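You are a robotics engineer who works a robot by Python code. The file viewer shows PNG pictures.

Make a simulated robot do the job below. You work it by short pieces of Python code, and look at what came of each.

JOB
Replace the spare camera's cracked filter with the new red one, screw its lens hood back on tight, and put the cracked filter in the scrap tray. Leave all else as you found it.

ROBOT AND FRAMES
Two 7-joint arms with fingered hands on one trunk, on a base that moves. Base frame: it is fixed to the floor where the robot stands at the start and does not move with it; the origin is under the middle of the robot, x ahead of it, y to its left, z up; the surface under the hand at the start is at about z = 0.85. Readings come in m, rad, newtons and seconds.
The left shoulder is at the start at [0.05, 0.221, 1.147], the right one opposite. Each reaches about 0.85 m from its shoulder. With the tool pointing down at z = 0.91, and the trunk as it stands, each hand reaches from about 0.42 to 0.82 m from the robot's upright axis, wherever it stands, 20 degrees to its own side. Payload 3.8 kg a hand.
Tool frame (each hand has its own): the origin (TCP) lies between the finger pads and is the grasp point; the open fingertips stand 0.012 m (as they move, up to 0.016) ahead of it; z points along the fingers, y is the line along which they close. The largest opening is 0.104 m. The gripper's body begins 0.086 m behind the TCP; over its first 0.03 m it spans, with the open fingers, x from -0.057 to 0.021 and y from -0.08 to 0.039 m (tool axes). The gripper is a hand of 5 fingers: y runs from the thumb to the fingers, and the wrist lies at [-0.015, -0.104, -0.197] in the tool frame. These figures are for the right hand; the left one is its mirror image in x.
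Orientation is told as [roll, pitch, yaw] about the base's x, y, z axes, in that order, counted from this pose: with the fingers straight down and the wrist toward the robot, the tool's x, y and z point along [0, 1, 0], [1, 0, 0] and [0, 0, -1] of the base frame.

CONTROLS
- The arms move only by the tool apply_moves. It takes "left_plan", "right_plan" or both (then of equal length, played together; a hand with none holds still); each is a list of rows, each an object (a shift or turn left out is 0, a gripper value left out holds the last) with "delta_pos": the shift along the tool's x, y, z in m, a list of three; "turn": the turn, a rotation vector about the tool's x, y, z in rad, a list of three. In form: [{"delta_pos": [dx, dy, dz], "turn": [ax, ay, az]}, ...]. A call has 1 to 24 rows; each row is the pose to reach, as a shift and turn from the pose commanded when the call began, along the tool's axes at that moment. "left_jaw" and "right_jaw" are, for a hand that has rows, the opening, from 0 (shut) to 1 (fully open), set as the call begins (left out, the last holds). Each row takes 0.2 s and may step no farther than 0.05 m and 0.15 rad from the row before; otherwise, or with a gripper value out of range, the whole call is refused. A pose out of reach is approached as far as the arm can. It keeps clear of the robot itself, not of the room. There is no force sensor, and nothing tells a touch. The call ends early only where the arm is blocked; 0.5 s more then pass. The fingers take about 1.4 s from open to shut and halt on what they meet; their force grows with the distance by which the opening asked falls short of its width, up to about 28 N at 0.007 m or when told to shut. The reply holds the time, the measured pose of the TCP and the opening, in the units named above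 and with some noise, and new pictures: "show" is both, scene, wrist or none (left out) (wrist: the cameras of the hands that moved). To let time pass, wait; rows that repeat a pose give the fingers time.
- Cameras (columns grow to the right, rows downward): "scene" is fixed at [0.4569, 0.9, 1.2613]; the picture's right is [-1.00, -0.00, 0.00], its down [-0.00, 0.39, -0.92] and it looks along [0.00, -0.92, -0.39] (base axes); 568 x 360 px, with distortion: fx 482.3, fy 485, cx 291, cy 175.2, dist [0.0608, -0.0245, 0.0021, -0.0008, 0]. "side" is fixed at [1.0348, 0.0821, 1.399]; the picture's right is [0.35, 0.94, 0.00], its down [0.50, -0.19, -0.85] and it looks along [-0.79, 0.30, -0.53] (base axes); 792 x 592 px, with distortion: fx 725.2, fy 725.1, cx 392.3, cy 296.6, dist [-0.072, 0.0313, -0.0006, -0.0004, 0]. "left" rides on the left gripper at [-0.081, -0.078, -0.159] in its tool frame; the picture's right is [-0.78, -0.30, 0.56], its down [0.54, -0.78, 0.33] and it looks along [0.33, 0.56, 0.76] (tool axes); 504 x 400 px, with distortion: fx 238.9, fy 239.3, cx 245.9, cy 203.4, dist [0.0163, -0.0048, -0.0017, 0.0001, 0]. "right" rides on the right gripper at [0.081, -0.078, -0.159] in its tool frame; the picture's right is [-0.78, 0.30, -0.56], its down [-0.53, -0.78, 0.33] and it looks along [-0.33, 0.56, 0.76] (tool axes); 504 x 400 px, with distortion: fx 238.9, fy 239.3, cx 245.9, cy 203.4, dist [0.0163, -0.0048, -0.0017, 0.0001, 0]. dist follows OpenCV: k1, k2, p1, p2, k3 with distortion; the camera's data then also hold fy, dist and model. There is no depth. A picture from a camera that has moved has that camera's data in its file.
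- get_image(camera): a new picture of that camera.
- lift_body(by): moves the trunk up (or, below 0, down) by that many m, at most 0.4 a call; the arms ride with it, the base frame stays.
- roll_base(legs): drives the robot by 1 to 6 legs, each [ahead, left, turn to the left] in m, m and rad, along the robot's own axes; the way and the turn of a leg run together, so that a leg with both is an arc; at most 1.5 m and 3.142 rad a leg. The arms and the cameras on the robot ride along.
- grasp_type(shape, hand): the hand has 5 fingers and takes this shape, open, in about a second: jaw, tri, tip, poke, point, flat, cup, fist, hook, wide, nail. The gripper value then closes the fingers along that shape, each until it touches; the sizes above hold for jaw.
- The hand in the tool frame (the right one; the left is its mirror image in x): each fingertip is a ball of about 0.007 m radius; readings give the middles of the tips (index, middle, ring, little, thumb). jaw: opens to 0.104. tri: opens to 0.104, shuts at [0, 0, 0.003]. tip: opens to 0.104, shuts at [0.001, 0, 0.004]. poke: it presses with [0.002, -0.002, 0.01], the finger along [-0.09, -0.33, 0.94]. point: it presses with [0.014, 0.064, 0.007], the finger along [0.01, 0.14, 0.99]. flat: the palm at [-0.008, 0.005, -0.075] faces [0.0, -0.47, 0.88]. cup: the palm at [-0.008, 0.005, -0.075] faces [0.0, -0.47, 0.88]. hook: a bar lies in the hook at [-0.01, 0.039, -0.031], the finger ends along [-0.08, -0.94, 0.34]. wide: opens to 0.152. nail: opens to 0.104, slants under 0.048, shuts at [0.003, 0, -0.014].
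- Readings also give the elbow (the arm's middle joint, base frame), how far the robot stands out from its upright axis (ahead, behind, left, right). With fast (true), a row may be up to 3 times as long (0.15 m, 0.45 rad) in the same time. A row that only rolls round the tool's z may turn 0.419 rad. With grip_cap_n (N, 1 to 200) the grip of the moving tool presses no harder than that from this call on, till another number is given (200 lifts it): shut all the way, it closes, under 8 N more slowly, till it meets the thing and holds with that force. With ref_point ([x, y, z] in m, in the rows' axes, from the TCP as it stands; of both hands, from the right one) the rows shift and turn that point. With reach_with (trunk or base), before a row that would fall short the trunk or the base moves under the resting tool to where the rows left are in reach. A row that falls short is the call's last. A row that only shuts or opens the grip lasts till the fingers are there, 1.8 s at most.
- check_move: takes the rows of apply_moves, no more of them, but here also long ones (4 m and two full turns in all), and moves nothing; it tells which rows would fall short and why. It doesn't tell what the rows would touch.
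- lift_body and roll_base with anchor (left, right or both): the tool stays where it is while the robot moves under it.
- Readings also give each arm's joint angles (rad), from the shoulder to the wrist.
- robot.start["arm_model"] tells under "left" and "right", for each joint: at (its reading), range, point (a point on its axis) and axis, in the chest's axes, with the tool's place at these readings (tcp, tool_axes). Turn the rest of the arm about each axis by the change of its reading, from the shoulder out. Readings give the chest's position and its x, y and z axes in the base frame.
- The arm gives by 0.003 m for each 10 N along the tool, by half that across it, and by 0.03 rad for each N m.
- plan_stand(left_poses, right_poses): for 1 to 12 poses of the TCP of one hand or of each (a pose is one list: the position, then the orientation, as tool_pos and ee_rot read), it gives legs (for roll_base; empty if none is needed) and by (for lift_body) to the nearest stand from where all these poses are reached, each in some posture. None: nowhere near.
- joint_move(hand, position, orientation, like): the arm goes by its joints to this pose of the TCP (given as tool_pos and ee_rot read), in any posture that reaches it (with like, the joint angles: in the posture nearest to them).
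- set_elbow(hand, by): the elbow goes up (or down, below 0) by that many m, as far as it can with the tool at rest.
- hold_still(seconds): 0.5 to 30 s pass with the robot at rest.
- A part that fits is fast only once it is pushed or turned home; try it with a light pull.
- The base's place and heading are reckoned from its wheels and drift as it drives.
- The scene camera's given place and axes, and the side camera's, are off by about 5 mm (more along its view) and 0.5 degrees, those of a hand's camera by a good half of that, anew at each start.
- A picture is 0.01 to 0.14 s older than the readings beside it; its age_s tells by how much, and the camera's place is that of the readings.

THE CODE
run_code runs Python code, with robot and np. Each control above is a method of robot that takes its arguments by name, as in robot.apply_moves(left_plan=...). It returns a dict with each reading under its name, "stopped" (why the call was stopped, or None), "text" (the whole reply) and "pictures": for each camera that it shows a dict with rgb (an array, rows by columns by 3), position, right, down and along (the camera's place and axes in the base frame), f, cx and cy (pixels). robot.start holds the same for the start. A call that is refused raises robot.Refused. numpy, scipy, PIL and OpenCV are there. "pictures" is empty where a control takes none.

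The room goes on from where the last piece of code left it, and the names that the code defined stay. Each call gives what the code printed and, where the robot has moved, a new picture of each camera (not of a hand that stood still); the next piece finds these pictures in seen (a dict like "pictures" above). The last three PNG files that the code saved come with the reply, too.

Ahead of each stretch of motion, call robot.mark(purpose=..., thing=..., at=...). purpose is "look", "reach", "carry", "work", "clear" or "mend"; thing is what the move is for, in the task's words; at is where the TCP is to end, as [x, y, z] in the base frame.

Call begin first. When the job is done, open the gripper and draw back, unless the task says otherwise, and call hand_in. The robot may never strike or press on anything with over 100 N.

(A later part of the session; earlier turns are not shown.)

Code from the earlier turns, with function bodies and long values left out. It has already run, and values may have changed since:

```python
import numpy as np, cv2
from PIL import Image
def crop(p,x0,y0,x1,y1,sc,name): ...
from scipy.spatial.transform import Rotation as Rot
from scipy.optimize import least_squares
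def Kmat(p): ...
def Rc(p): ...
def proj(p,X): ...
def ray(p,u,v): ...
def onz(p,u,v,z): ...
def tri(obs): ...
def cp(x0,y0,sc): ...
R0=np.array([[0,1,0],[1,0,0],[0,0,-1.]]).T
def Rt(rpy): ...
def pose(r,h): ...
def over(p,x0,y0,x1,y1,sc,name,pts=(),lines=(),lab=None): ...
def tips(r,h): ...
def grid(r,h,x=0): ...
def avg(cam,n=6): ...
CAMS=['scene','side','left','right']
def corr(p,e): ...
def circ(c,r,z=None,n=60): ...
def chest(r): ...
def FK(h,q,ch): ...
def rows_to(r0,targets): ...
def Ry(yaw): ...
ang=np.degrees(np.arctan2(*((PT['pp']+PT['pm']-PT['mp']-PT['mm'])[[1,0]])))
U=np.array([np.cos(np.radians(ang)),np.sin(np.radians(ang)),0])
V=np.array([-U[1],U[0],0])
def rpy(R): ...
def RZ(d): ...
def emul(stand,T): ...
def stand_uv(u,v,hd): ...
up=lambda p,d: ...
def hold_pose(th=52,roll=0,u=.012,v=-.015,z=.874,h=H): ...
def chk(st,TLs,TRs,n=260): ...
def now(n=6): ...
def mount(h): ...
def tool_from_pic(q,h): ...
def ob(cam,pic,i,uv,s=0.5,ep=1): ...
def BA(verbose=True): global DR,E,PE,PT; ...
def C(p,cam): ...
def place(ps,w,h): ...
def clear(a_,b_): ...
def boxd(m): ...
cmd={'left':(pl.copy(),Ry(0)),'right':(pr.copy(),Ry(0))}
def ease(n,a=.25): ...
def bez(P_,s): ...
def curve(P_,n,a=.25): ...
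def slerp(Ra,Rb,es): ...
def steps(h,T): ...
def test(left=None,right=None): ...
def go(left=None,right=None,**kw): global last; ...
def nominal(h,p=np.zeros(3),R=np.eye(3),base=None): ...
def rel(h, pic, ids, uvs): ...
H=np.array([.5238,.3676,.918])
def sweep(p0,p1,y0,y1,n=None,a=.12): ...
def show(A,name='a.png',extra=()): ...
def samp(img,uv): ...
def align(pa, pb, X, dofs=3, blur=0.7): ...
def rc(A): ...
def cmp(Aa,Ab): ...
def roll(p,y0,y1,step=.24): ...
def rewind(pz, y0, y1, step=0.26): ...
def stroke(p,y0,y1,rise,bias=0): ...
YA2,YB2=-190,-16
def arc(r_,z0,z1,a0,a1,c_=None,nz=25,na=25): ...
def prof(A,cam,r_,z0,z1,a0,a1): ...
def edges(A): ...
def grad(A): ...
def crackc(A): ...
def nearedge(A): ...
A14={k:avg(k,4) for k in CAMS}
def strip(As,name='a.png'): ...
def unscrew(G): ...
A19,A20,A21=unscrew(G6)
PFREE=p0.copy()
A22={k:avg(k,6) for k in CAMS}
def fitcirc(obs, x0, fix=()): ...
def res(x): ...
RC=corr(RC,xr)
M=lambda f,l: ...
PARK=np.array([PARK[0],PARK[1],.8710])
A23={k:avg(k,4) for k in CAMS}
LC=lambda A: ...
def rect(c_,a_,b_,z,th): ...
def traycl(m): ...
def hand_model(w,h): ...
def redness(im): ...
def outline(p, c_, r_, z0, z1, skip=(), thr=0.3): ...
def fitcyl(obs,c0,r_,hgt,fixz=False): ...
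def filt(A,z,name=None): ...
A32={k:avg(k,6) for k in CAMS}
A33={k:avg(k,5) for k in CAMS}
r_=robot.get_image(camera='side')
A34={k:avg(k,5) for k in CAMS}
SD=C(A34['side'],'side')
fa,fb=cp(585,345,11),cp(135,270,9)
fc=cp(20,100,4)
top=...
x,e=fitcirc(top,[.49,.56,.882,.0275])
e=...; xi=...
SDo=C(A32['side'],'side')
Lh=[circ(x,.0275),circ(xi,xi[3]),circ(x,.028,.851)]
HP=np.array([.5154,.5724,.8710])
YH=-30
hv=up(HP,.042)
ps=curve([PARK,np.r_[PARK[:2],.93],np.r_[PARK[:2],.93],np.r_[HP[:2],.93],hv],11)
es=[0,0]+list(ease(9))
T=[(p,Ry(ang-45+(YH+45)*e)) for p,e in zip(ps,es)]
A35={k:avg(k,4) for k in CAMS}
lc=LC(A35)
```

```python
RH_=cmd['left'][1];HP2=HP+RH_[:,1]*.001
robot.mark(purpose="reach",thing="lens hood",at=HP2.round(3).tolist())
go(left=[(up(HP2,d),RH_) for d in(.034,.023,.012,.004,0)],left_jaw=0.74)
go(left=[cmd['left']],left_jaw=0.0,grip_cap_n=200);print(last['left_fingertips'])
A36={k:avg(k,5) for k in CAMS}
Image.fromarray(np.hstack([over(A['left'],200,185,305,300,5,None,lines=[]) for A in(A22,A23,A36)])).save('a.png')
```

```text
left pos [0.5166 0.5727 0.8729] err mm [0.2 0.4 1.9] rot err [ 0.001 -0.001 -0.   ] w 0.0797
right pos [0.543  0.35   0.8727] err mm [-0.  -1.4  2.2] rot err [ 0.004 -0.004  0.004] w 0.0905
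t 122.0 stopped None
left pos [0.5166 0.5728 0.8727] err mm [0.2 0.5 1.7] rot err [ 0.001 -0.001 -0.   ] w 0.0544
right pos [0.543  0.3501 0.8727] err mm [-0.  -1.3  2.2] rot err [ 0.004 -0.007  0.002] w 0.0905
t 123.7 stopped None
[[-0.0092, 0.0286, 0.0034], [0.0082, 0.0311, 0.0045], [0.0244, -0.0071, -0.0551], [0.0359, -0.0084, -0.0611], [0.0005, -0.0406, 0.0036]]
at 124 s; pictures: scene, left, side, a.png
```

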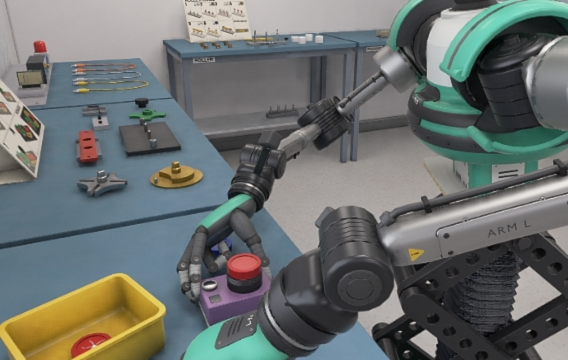

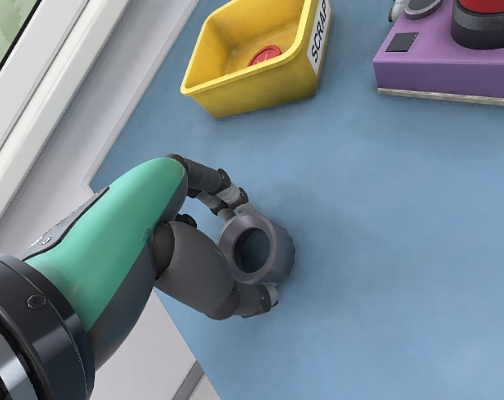

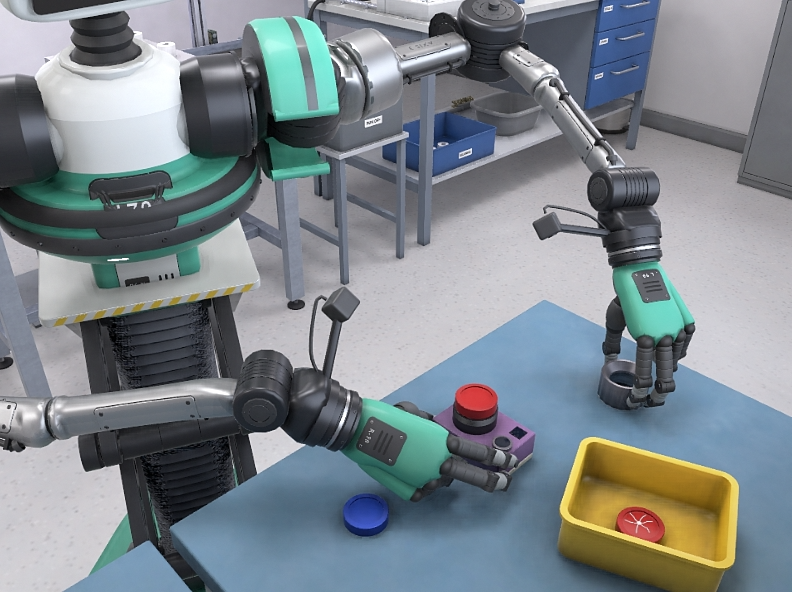

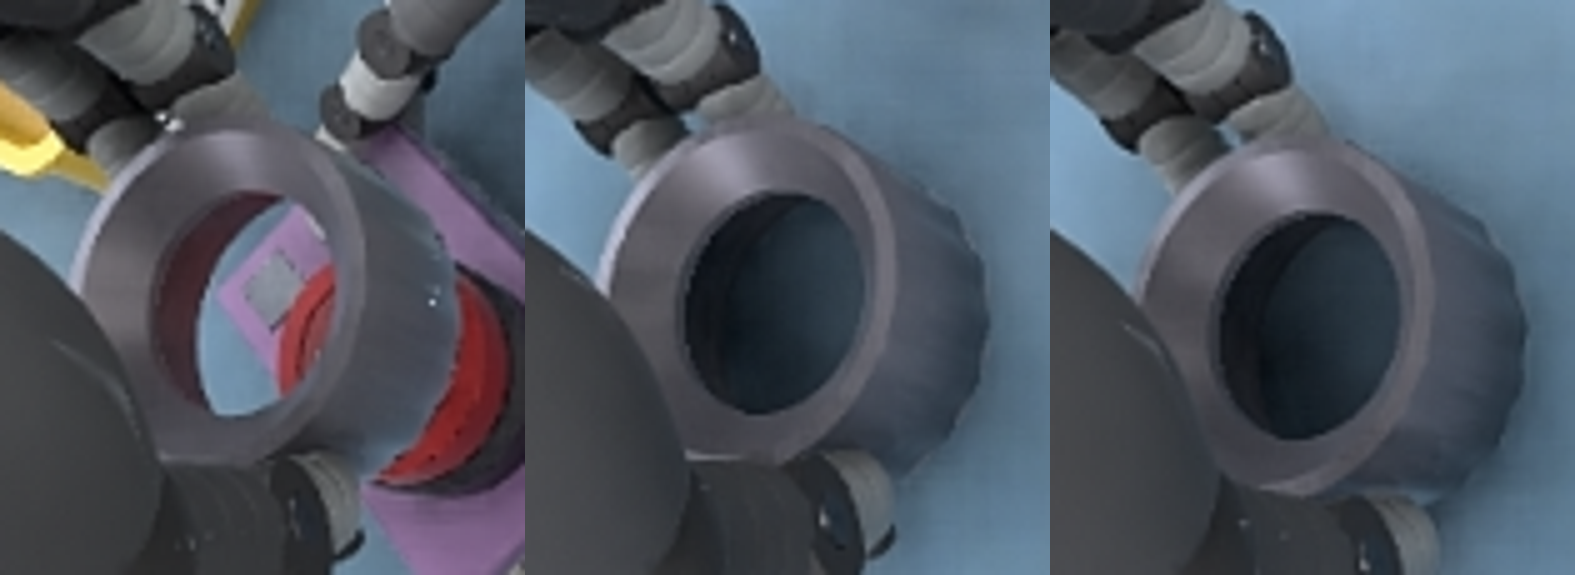

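```python
robot.hold_still(seconds=0.8);last=robot.check_move if False else last
r_=robot.get_image(camera='left')
A37={k:avg(k,5) for k in CAMS}
Image.fromarray(np.hstack([over(A['left'],200,185,305,305,5,None,lines=[]) for A in(A23,A36,A37)])).save('a.png')
```

```text
at 125 s; pictures: scene, left, side, a.png
```

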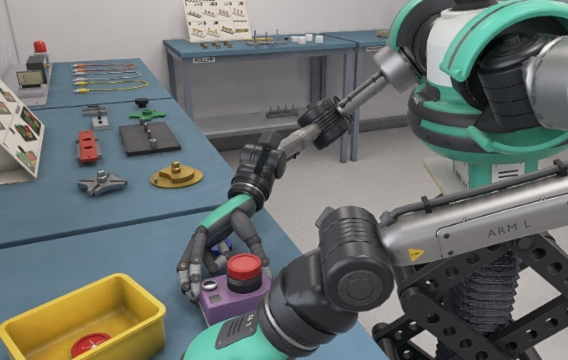

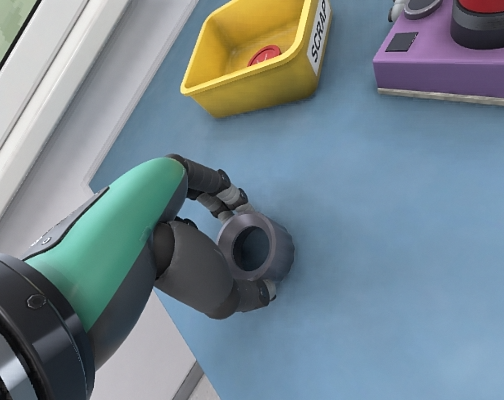

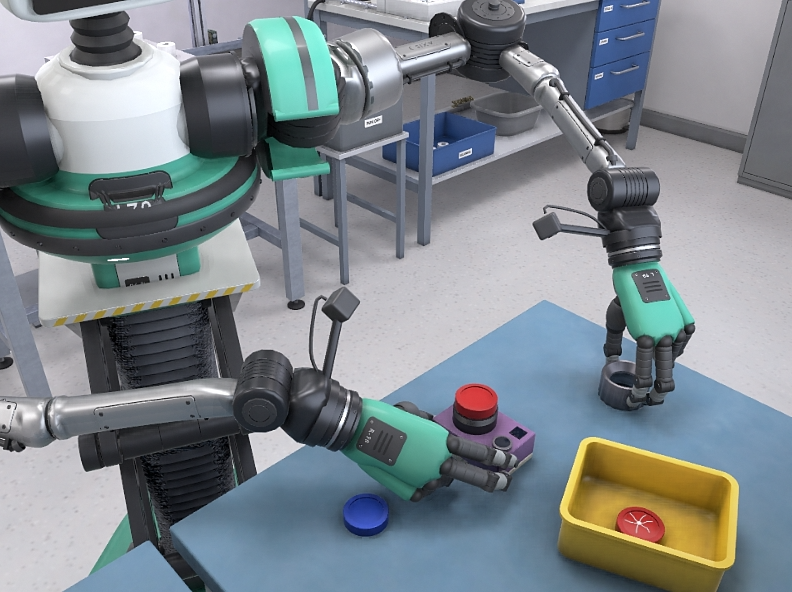

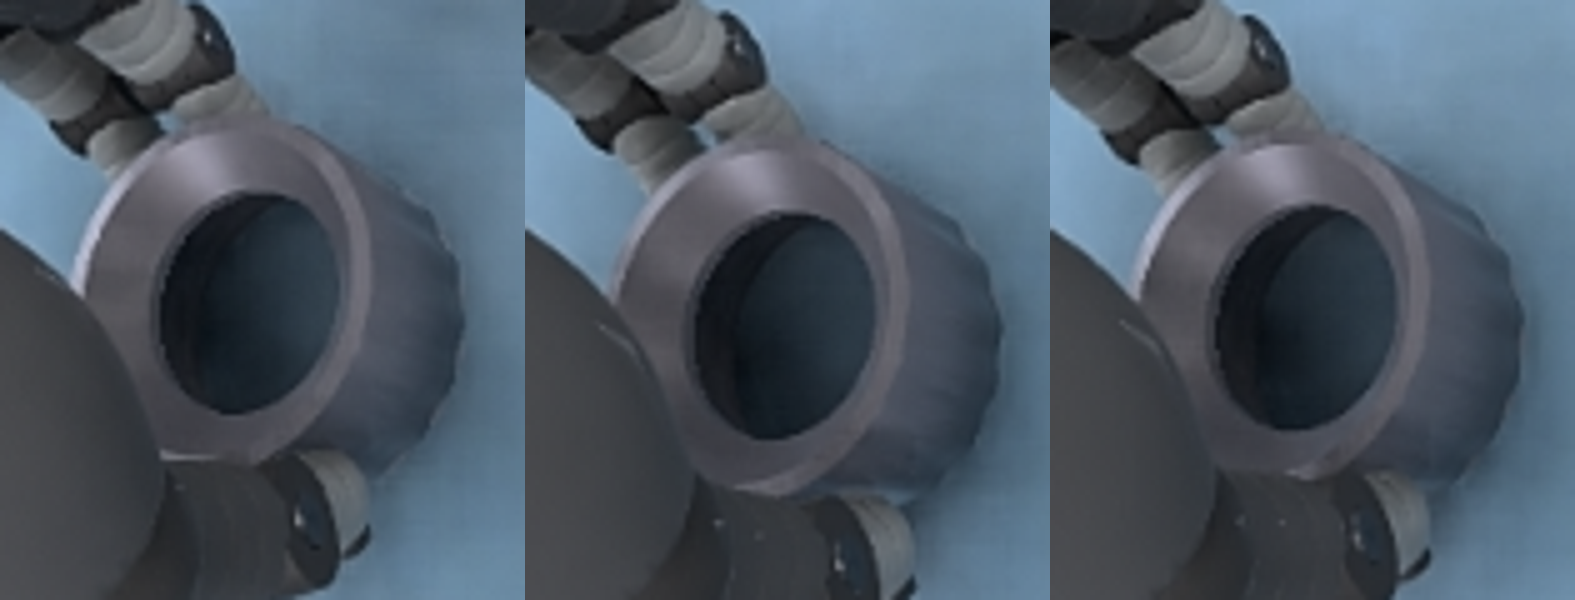

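```python
RB=Ry(ang+YB2)
hv=np.r_[PFREE[:2],.952]+RB[:,1]*.002
ps=[up(HP2,.004),up(HP2,.013)]+curve([up(HP2,.013),np.r_[HP2[:2],.985],np.r_[(hv+V*.05+U*.02)[:2],.985],np.r_[hv[:2],.985],up(hv,.006)],14,a=0)+[up(hv,.002),hv]
es=[0,0]+list(ease(13))+[1]*3
T=[(p,Ry(ang+YH+(YB2-YH)*e)) for p,e in zip(ps,es)]
print([(round((p-H)@V,3),round(p[2]-.0205,3)) for p in ps]);test(left=T)
robot.mark(purpose="carry",thing="lens hood onto the lens",at=np.r_[hv[:2],.922].round(3).tolist())
go(left=T);print(last['left_fingertips'],last['left_joint angles'])
A38={k:avg(k,6) for k in CAMS}
over(C(A38['side'],'side'),425,320,535,450,8,'a.png',lines=[])
over(C(A38['scene'],'scene'),200,200,290,310,9,'b.png',lines=[])
over(rc(A38),100,110,280,300,5,'c.png')
```

```text
[(np.float64(0.191), np.float64(0.854)), (np.float64(0.191), np.float64(0.864)), (np.float64(0.189), np.float64(0.882)), (np.float64(0.183), np.float64(0.899)), (np.float64(0.173), np.float64(0.914)), (np.float64(0.159), np.float64(0.927)), (np.float64(0.145), np.float64(0.936)), (np.float64(0.129), np.float64(0.944)), (np.float64(0.112), np.float64(0.95)), (np.float64(0.095), np.float64(0.954)), (np.float64(0.078), np.float64(0.957)), (np.float64(0.06), np.float64(0.958)), (np.float64(0.043), np.float64(0.958)), (np.float64(0.026), np.float64(0.957)), (np.float64(0.009), np.float64(0.952)), (np.float64(-0.0), np.float64(0.938)), (np.float64(-0.0), np.float64(0.934)), (np.float64(-0.0), np.float64(0.932))]
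[(np.float64(0.019), 0.023)] every row is in reach
left pos [0.5264 0.3676 0.9544] err mm [-0.8 -1.   2.4] rot err [ 0.002 -0.004 -0.003] w 0.0415
right pos [0.543  0.3501 0.8729] err mm [-0.  -1.3  2.4] rot err [ 0.003 -0.005  0.002] w 0.0905
t 128.6 stopped None
[[-0.0089, 0.0277, 0.0047], [0.0095, 0.0285, 0.004], [0.0258, -0.0037, -0.0667], [0.0375, -0.0056, -0.0695], [0.0007, -0.0372, 0.0029]] [1.173, 1.66, -0.97, 2.447, 1.091, -1.197, 1.033]
at 129 s; pictures: scene, left, side, a.png, b.png, c.png
```

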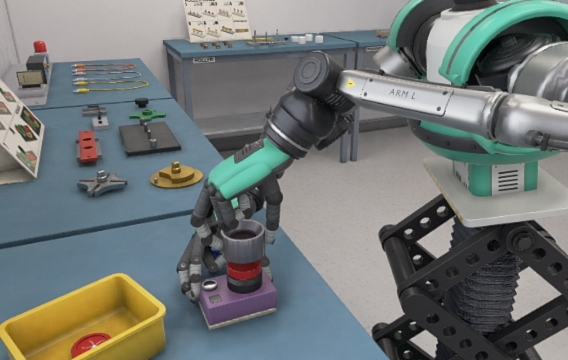

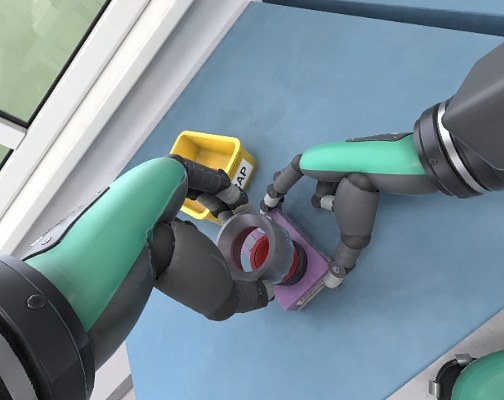

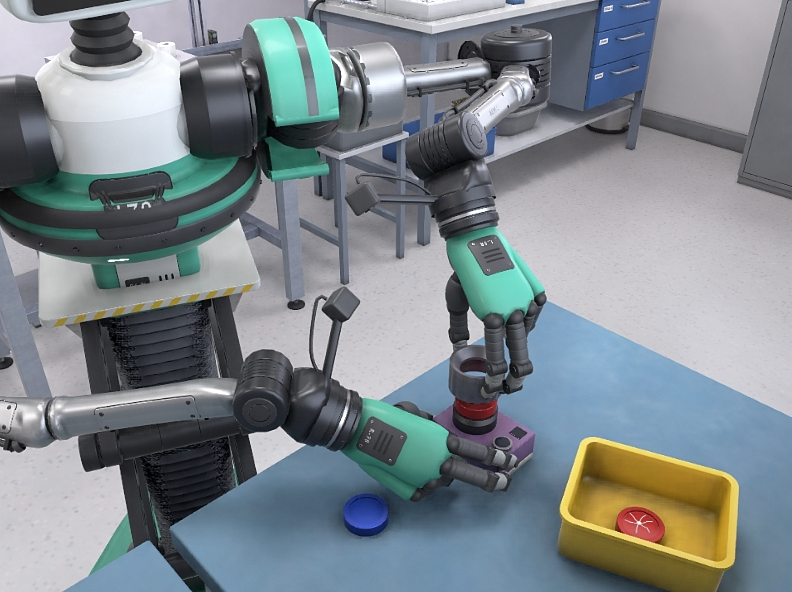

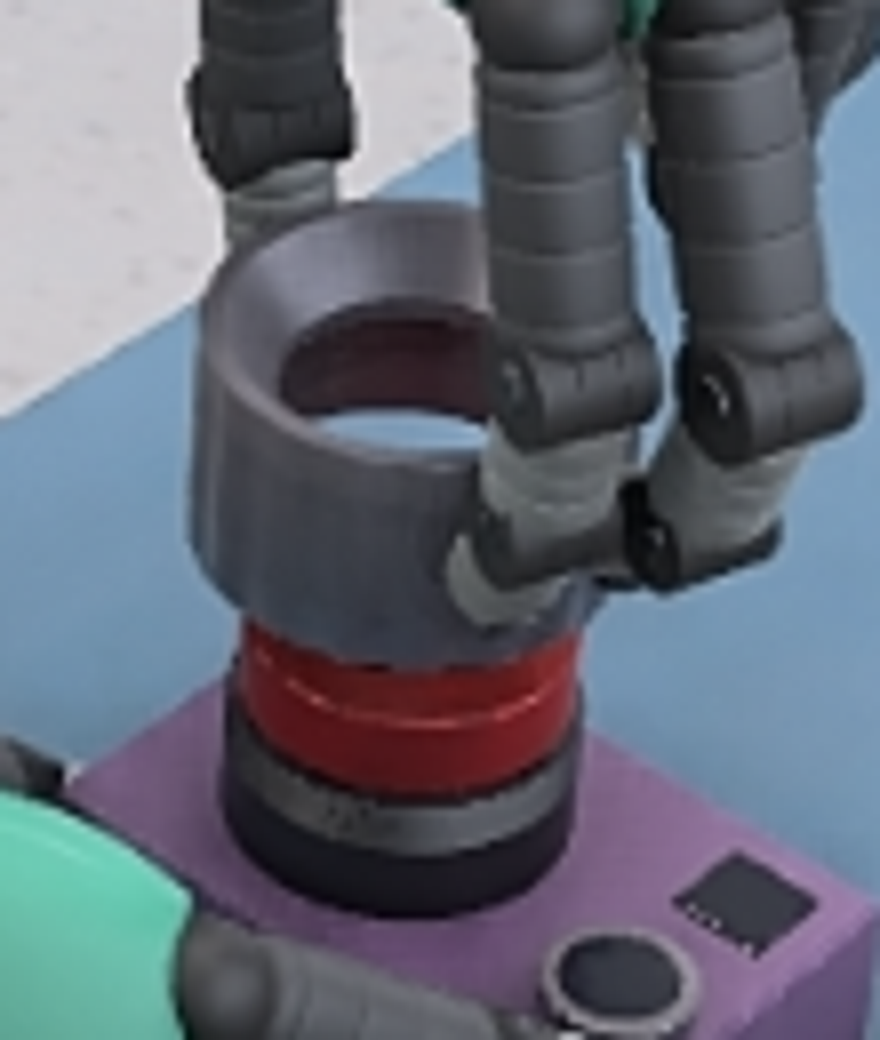

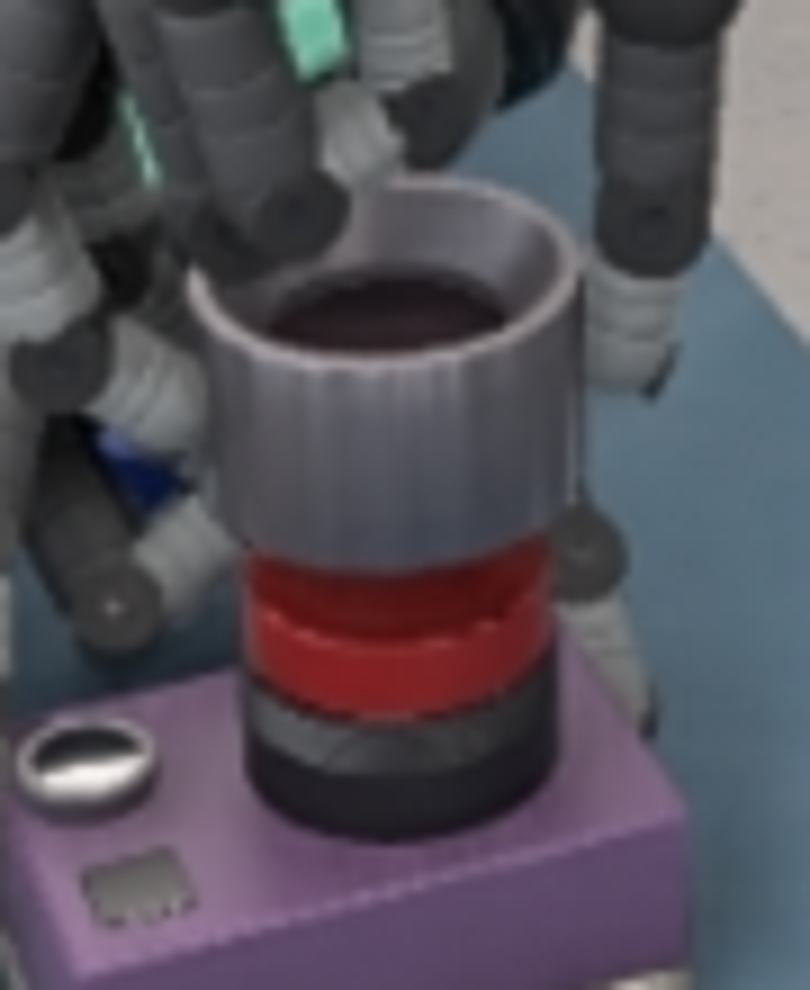

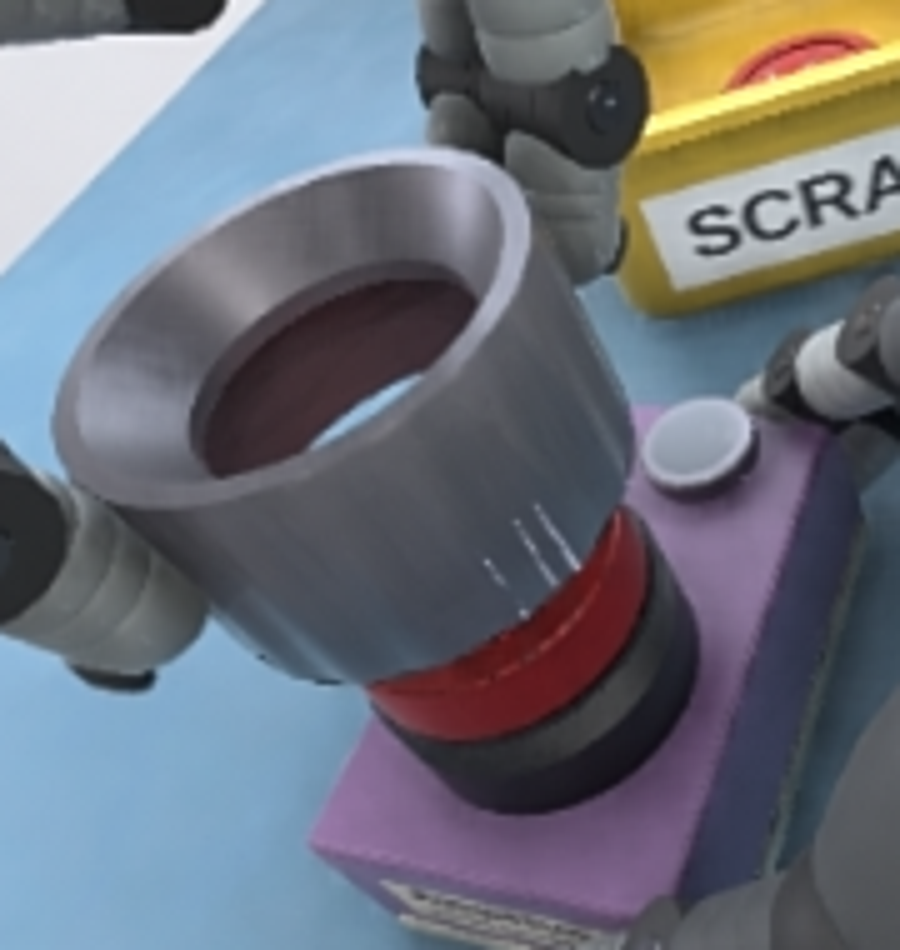

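```python
SD,SC=C(A38['side'],'side'),C(A38['scene'],'scene')
fa,fb,fc=cp(425,320,8),cp(200,200,9),cp(100,110,5)
bot=[(SD,M(fa,[(197,565),(245,615),(330,657),(420,669),(510,662),(578,632)])),(SC,M(fb,[(245,545),(310,568),(390,575),(480,558),(550,527)])),(RC,M(fc,[(255,655),(330,684),(400,678),(480,645),(560,590),(618,512),(636,450)]))]
topo=[(SD,M(fa,[(202,315),(260,236),(400,200),(470,204),(245,410),(330,462),(430,476)])),(SC,M(fb,[(187,288),(240,352),(350,372),(490,352),(567,305),(585,262),(545,202),(430,176)])),(RC,M(fc,[(420,147),(495,163),(532,230),(485,335),(350,450),(200,505),(100,498),(54,430),(100,315),(200,225),(310,170)]))]
print('bottom',fitcirc(bot,[.525,.368,.932,.028]));print('top',fitcirc(topo,[.525,.368,.963,.0275]))
def hoodc(x,r_,dz,n=721): return x[:3]+circ([0,0,dz],r_,n=n)@Rot.from_rotvec([x[3],x[4],0]).as_matrix().T
def dres(p,X,uvs):
    q=proj(p,X);r=[]
    for uv in uvs:
        d=np.linalg.norm(q-uv,axis=1);j=min(max(d.argmin(),1),len(q)-2);t=q[j+1]-q[j-1];t/=np.linalg.norm(t);r.append(t[0]*(uv[1]-q[j,1])-t[1]*(uv[0]-q[j,0]))
    return r
def res(x): return np.concatenate([dres(p,hoodc(x,x[5],0),u_) for p,u_ in bot]+[dres(p,hoodc(x,x[6],x[7]),u_) for p,u_ in topo])
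so=least_squares(res,[.525,.368,.932,0,0,.028,.0275,.031],x_scale=[.001]*3+[.02]*2+[.001]*3);xh=so.x;print(xh.round(4),np.sqrt(np.mean(so.fun**2)))
Lh=[hoodc(xh,xh[5],0),hoodc(xh,xh[6],xh[7]),circ([.5255,.3688,.9165],.022)]
over(SD,425,320,535,450,8,'a.png',lines=Lh);over(SC,200,200,290,310,9,'b.png',lines=Lh);over(rc(A38),100,110,280,300,5,'c.png',lines=Lh)
print(cmd['left'][0],Rot.from_matrix(cmd['left'][1]@R0.T).as_euler('xyz',degrees=True))
```

```text
bottom (array([0.5255, 0.367 , 0.9317, 0.0281]), 0.27)
top (array([0.5255, 0.3668, 0.9632, 0.0277]), 0.44)
[ 0.5254  0.3667  0.9316 -0.0078  0.0046  0.028   0.0279  0.0315] 0.36145261798721506
[0.52718321 0.3685586  0.952     ] [0.         0.         7.42903013]
at 129 s; pictures: a.png, b.png, c.png
```

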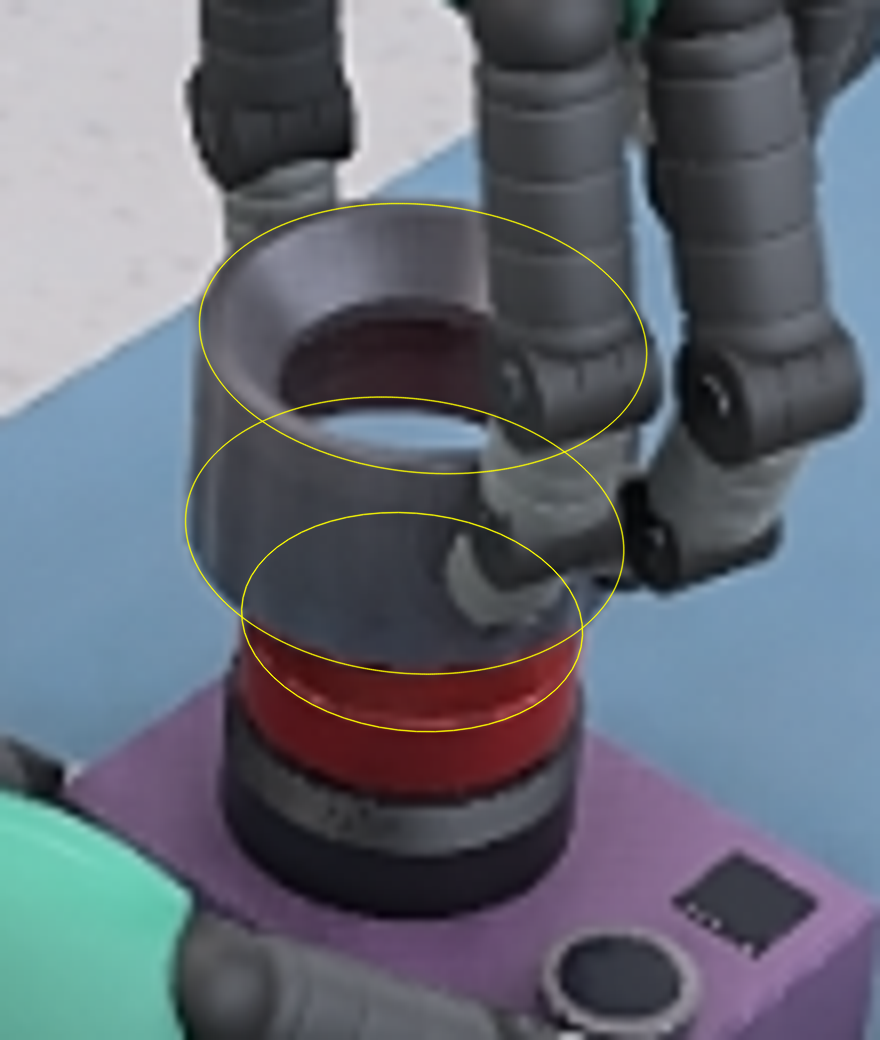

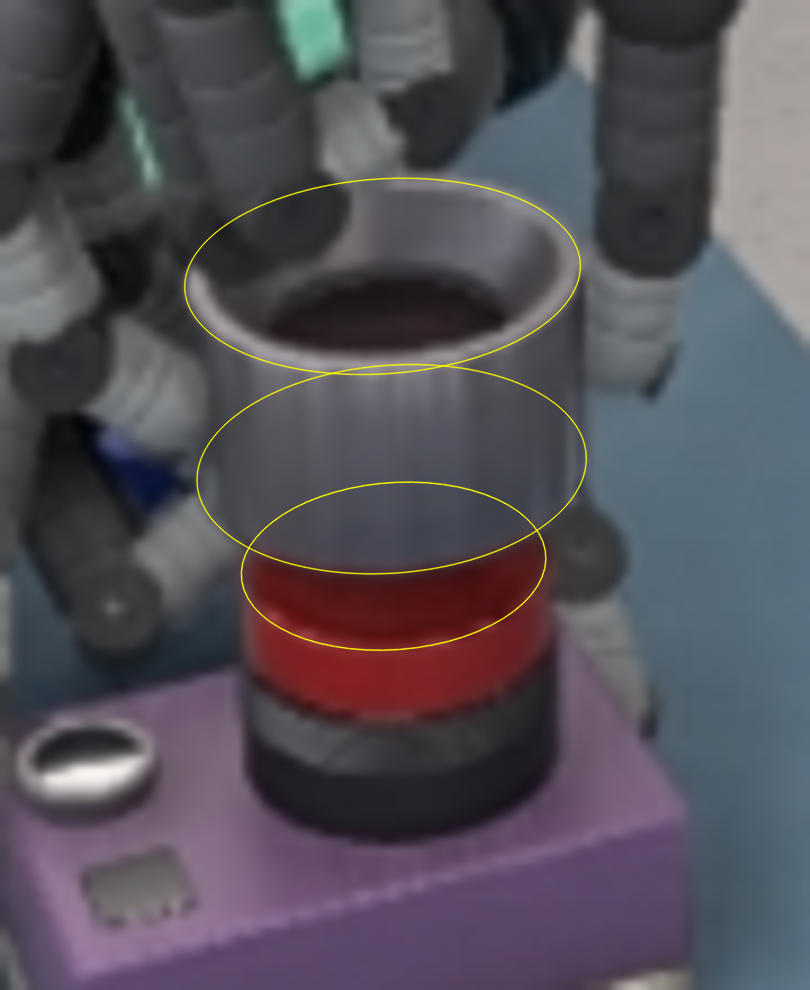

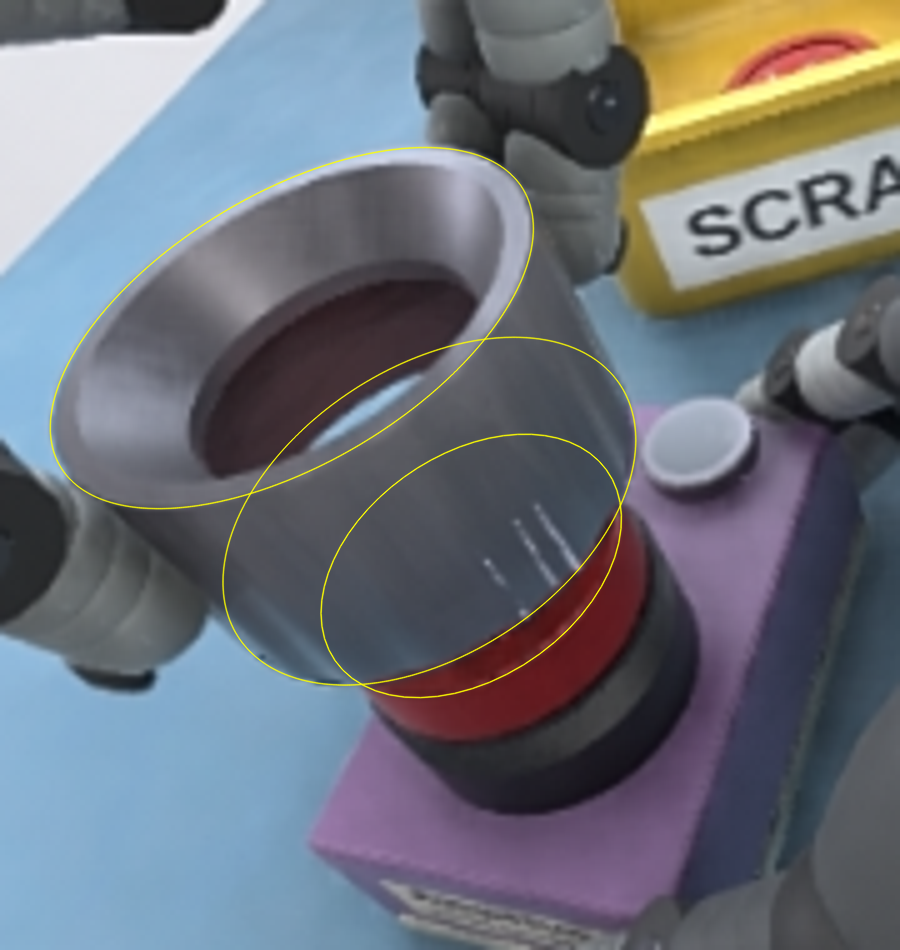

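```python
AX=np.array([.5255,.3688,0]);DL=np.array([.0007,-.0004,0])
eh=RB.T@(np.r_[xh[:2]+[.0001,.0001],0]-np.r_[cmd['left'][0][:2],0]-DL);print(eh)
def tcp_for(yaw,z,e=None):
    R=Ry(ang+yaw);p=AX-DL-R@(eh if e is None else e);p[2]=z;return p,R
T=[tcp_for(YB2,z) for z in(.947,.942,.938,.934,.930,.9265,.924,.9222)]
go(left=T);print(last['left_fingertips'])
A39={k:avg(k,5) for k in CAMS}
strip([A19,A21,A39])
```

```text
[-0.0010653  -0.00252603  0.        ]
left pos [0.5273 0.3698 0.9247] err mm [ 0.1 -0.8  2.5] rot err [ 0.003 -0.006 -0.003] w 0.0415
right pos [0.5429 0.3502 0.8729] err mm [-0.1 -1.2  2.4] rot err [ 0.005 -0.005  0.   ] w 0.0905
t 130.6 stopped None
[[-0.0089, 0.0277, 0.0047], [0.0095, 0.0285, 0.004], [0.0258, -0.0037, -0.0667], [0.0375, -0.0056, -0.0695], [-0.0002, -0.0363, 0.003]]
at 131 s; pictures: scene, left, side, a.png
```

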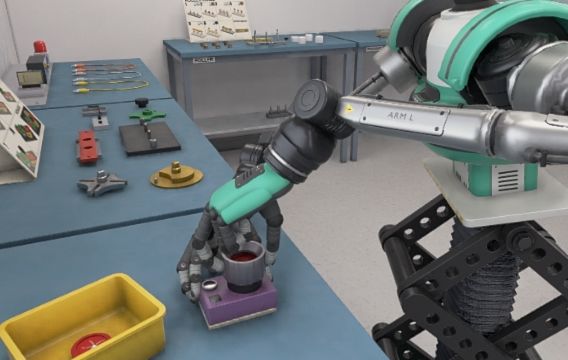

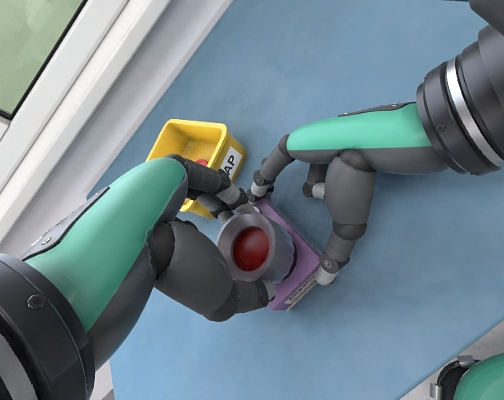

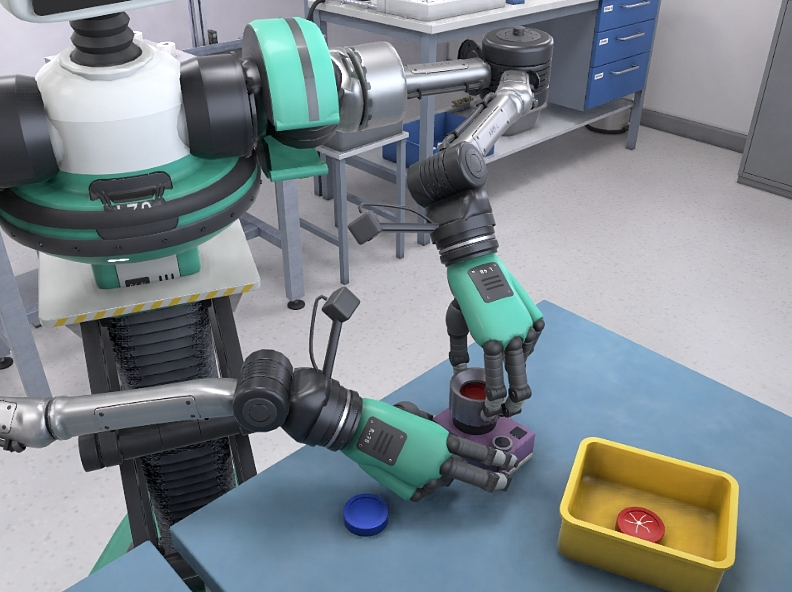

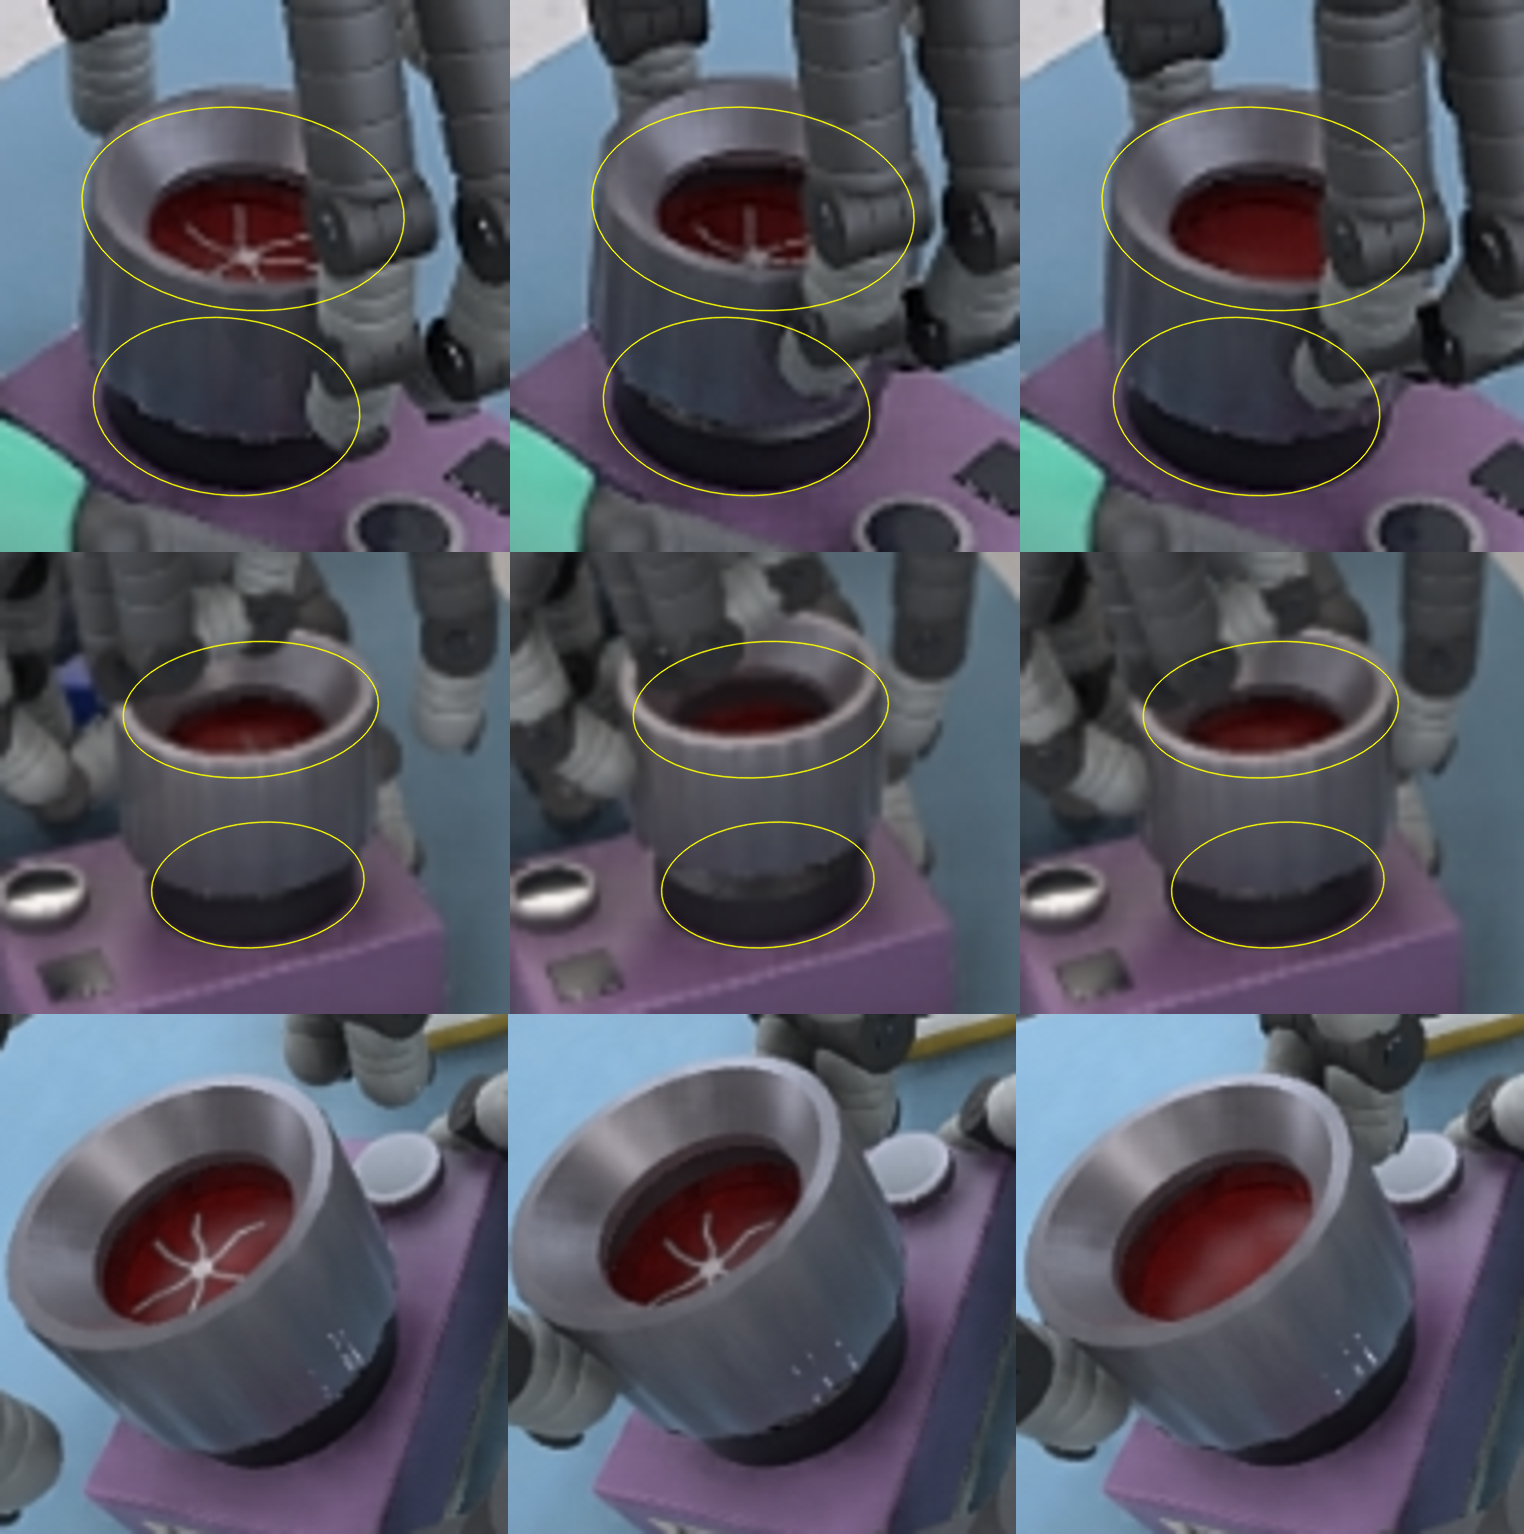

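```python
def cw(z0,e,y0=YB2,y1=-186,press=.0012,drop=.0008):
    n=int(np.ceil(np.radians(abs(y1-y0))/.133));es=ease(n,.1)
    return [tcp_for(y0+(y1-y0)*s,z0-drop*s-press*min(1,(i+1)/2),e) for i,s in enumerate(es)]
T=cw(.9222,eh);test(left=T)
robot.mark(purpose="work",thing="lens hood (screw on)",at=T[-1][0].round(3).tolist())
go(left=T);print(last['left_fingertips'])
A40={k:avg(k,5) for k in CAMS}
strip([A14,A20,A40])
```

```text
[(np.float64(0.001), 0.139)] every row is in reach
left pos [0.5231 0.3674 0.9239] err mm [ 0.4 -0.   3.7] rot err [-0.001  0.002  0.   ] w 0.0412
right pos [0.5428 0.3502 0.8729] err mm [-0.2 -1.2  2.4] rot err [ 0.004 -0.004  0.   ] w 0.0905
t 135.7 stopped None
[[-0.0089, 0.0277, 0.0047], [0.0098, 0.0277, 0.0044], [0.0258, -0.0037, -0.0667], [0.0375, -0.0056, -0.0695], [-0.0002, -0.0363, 0.003]]
at 136 s; pictures: scene, left, side, a.png
```

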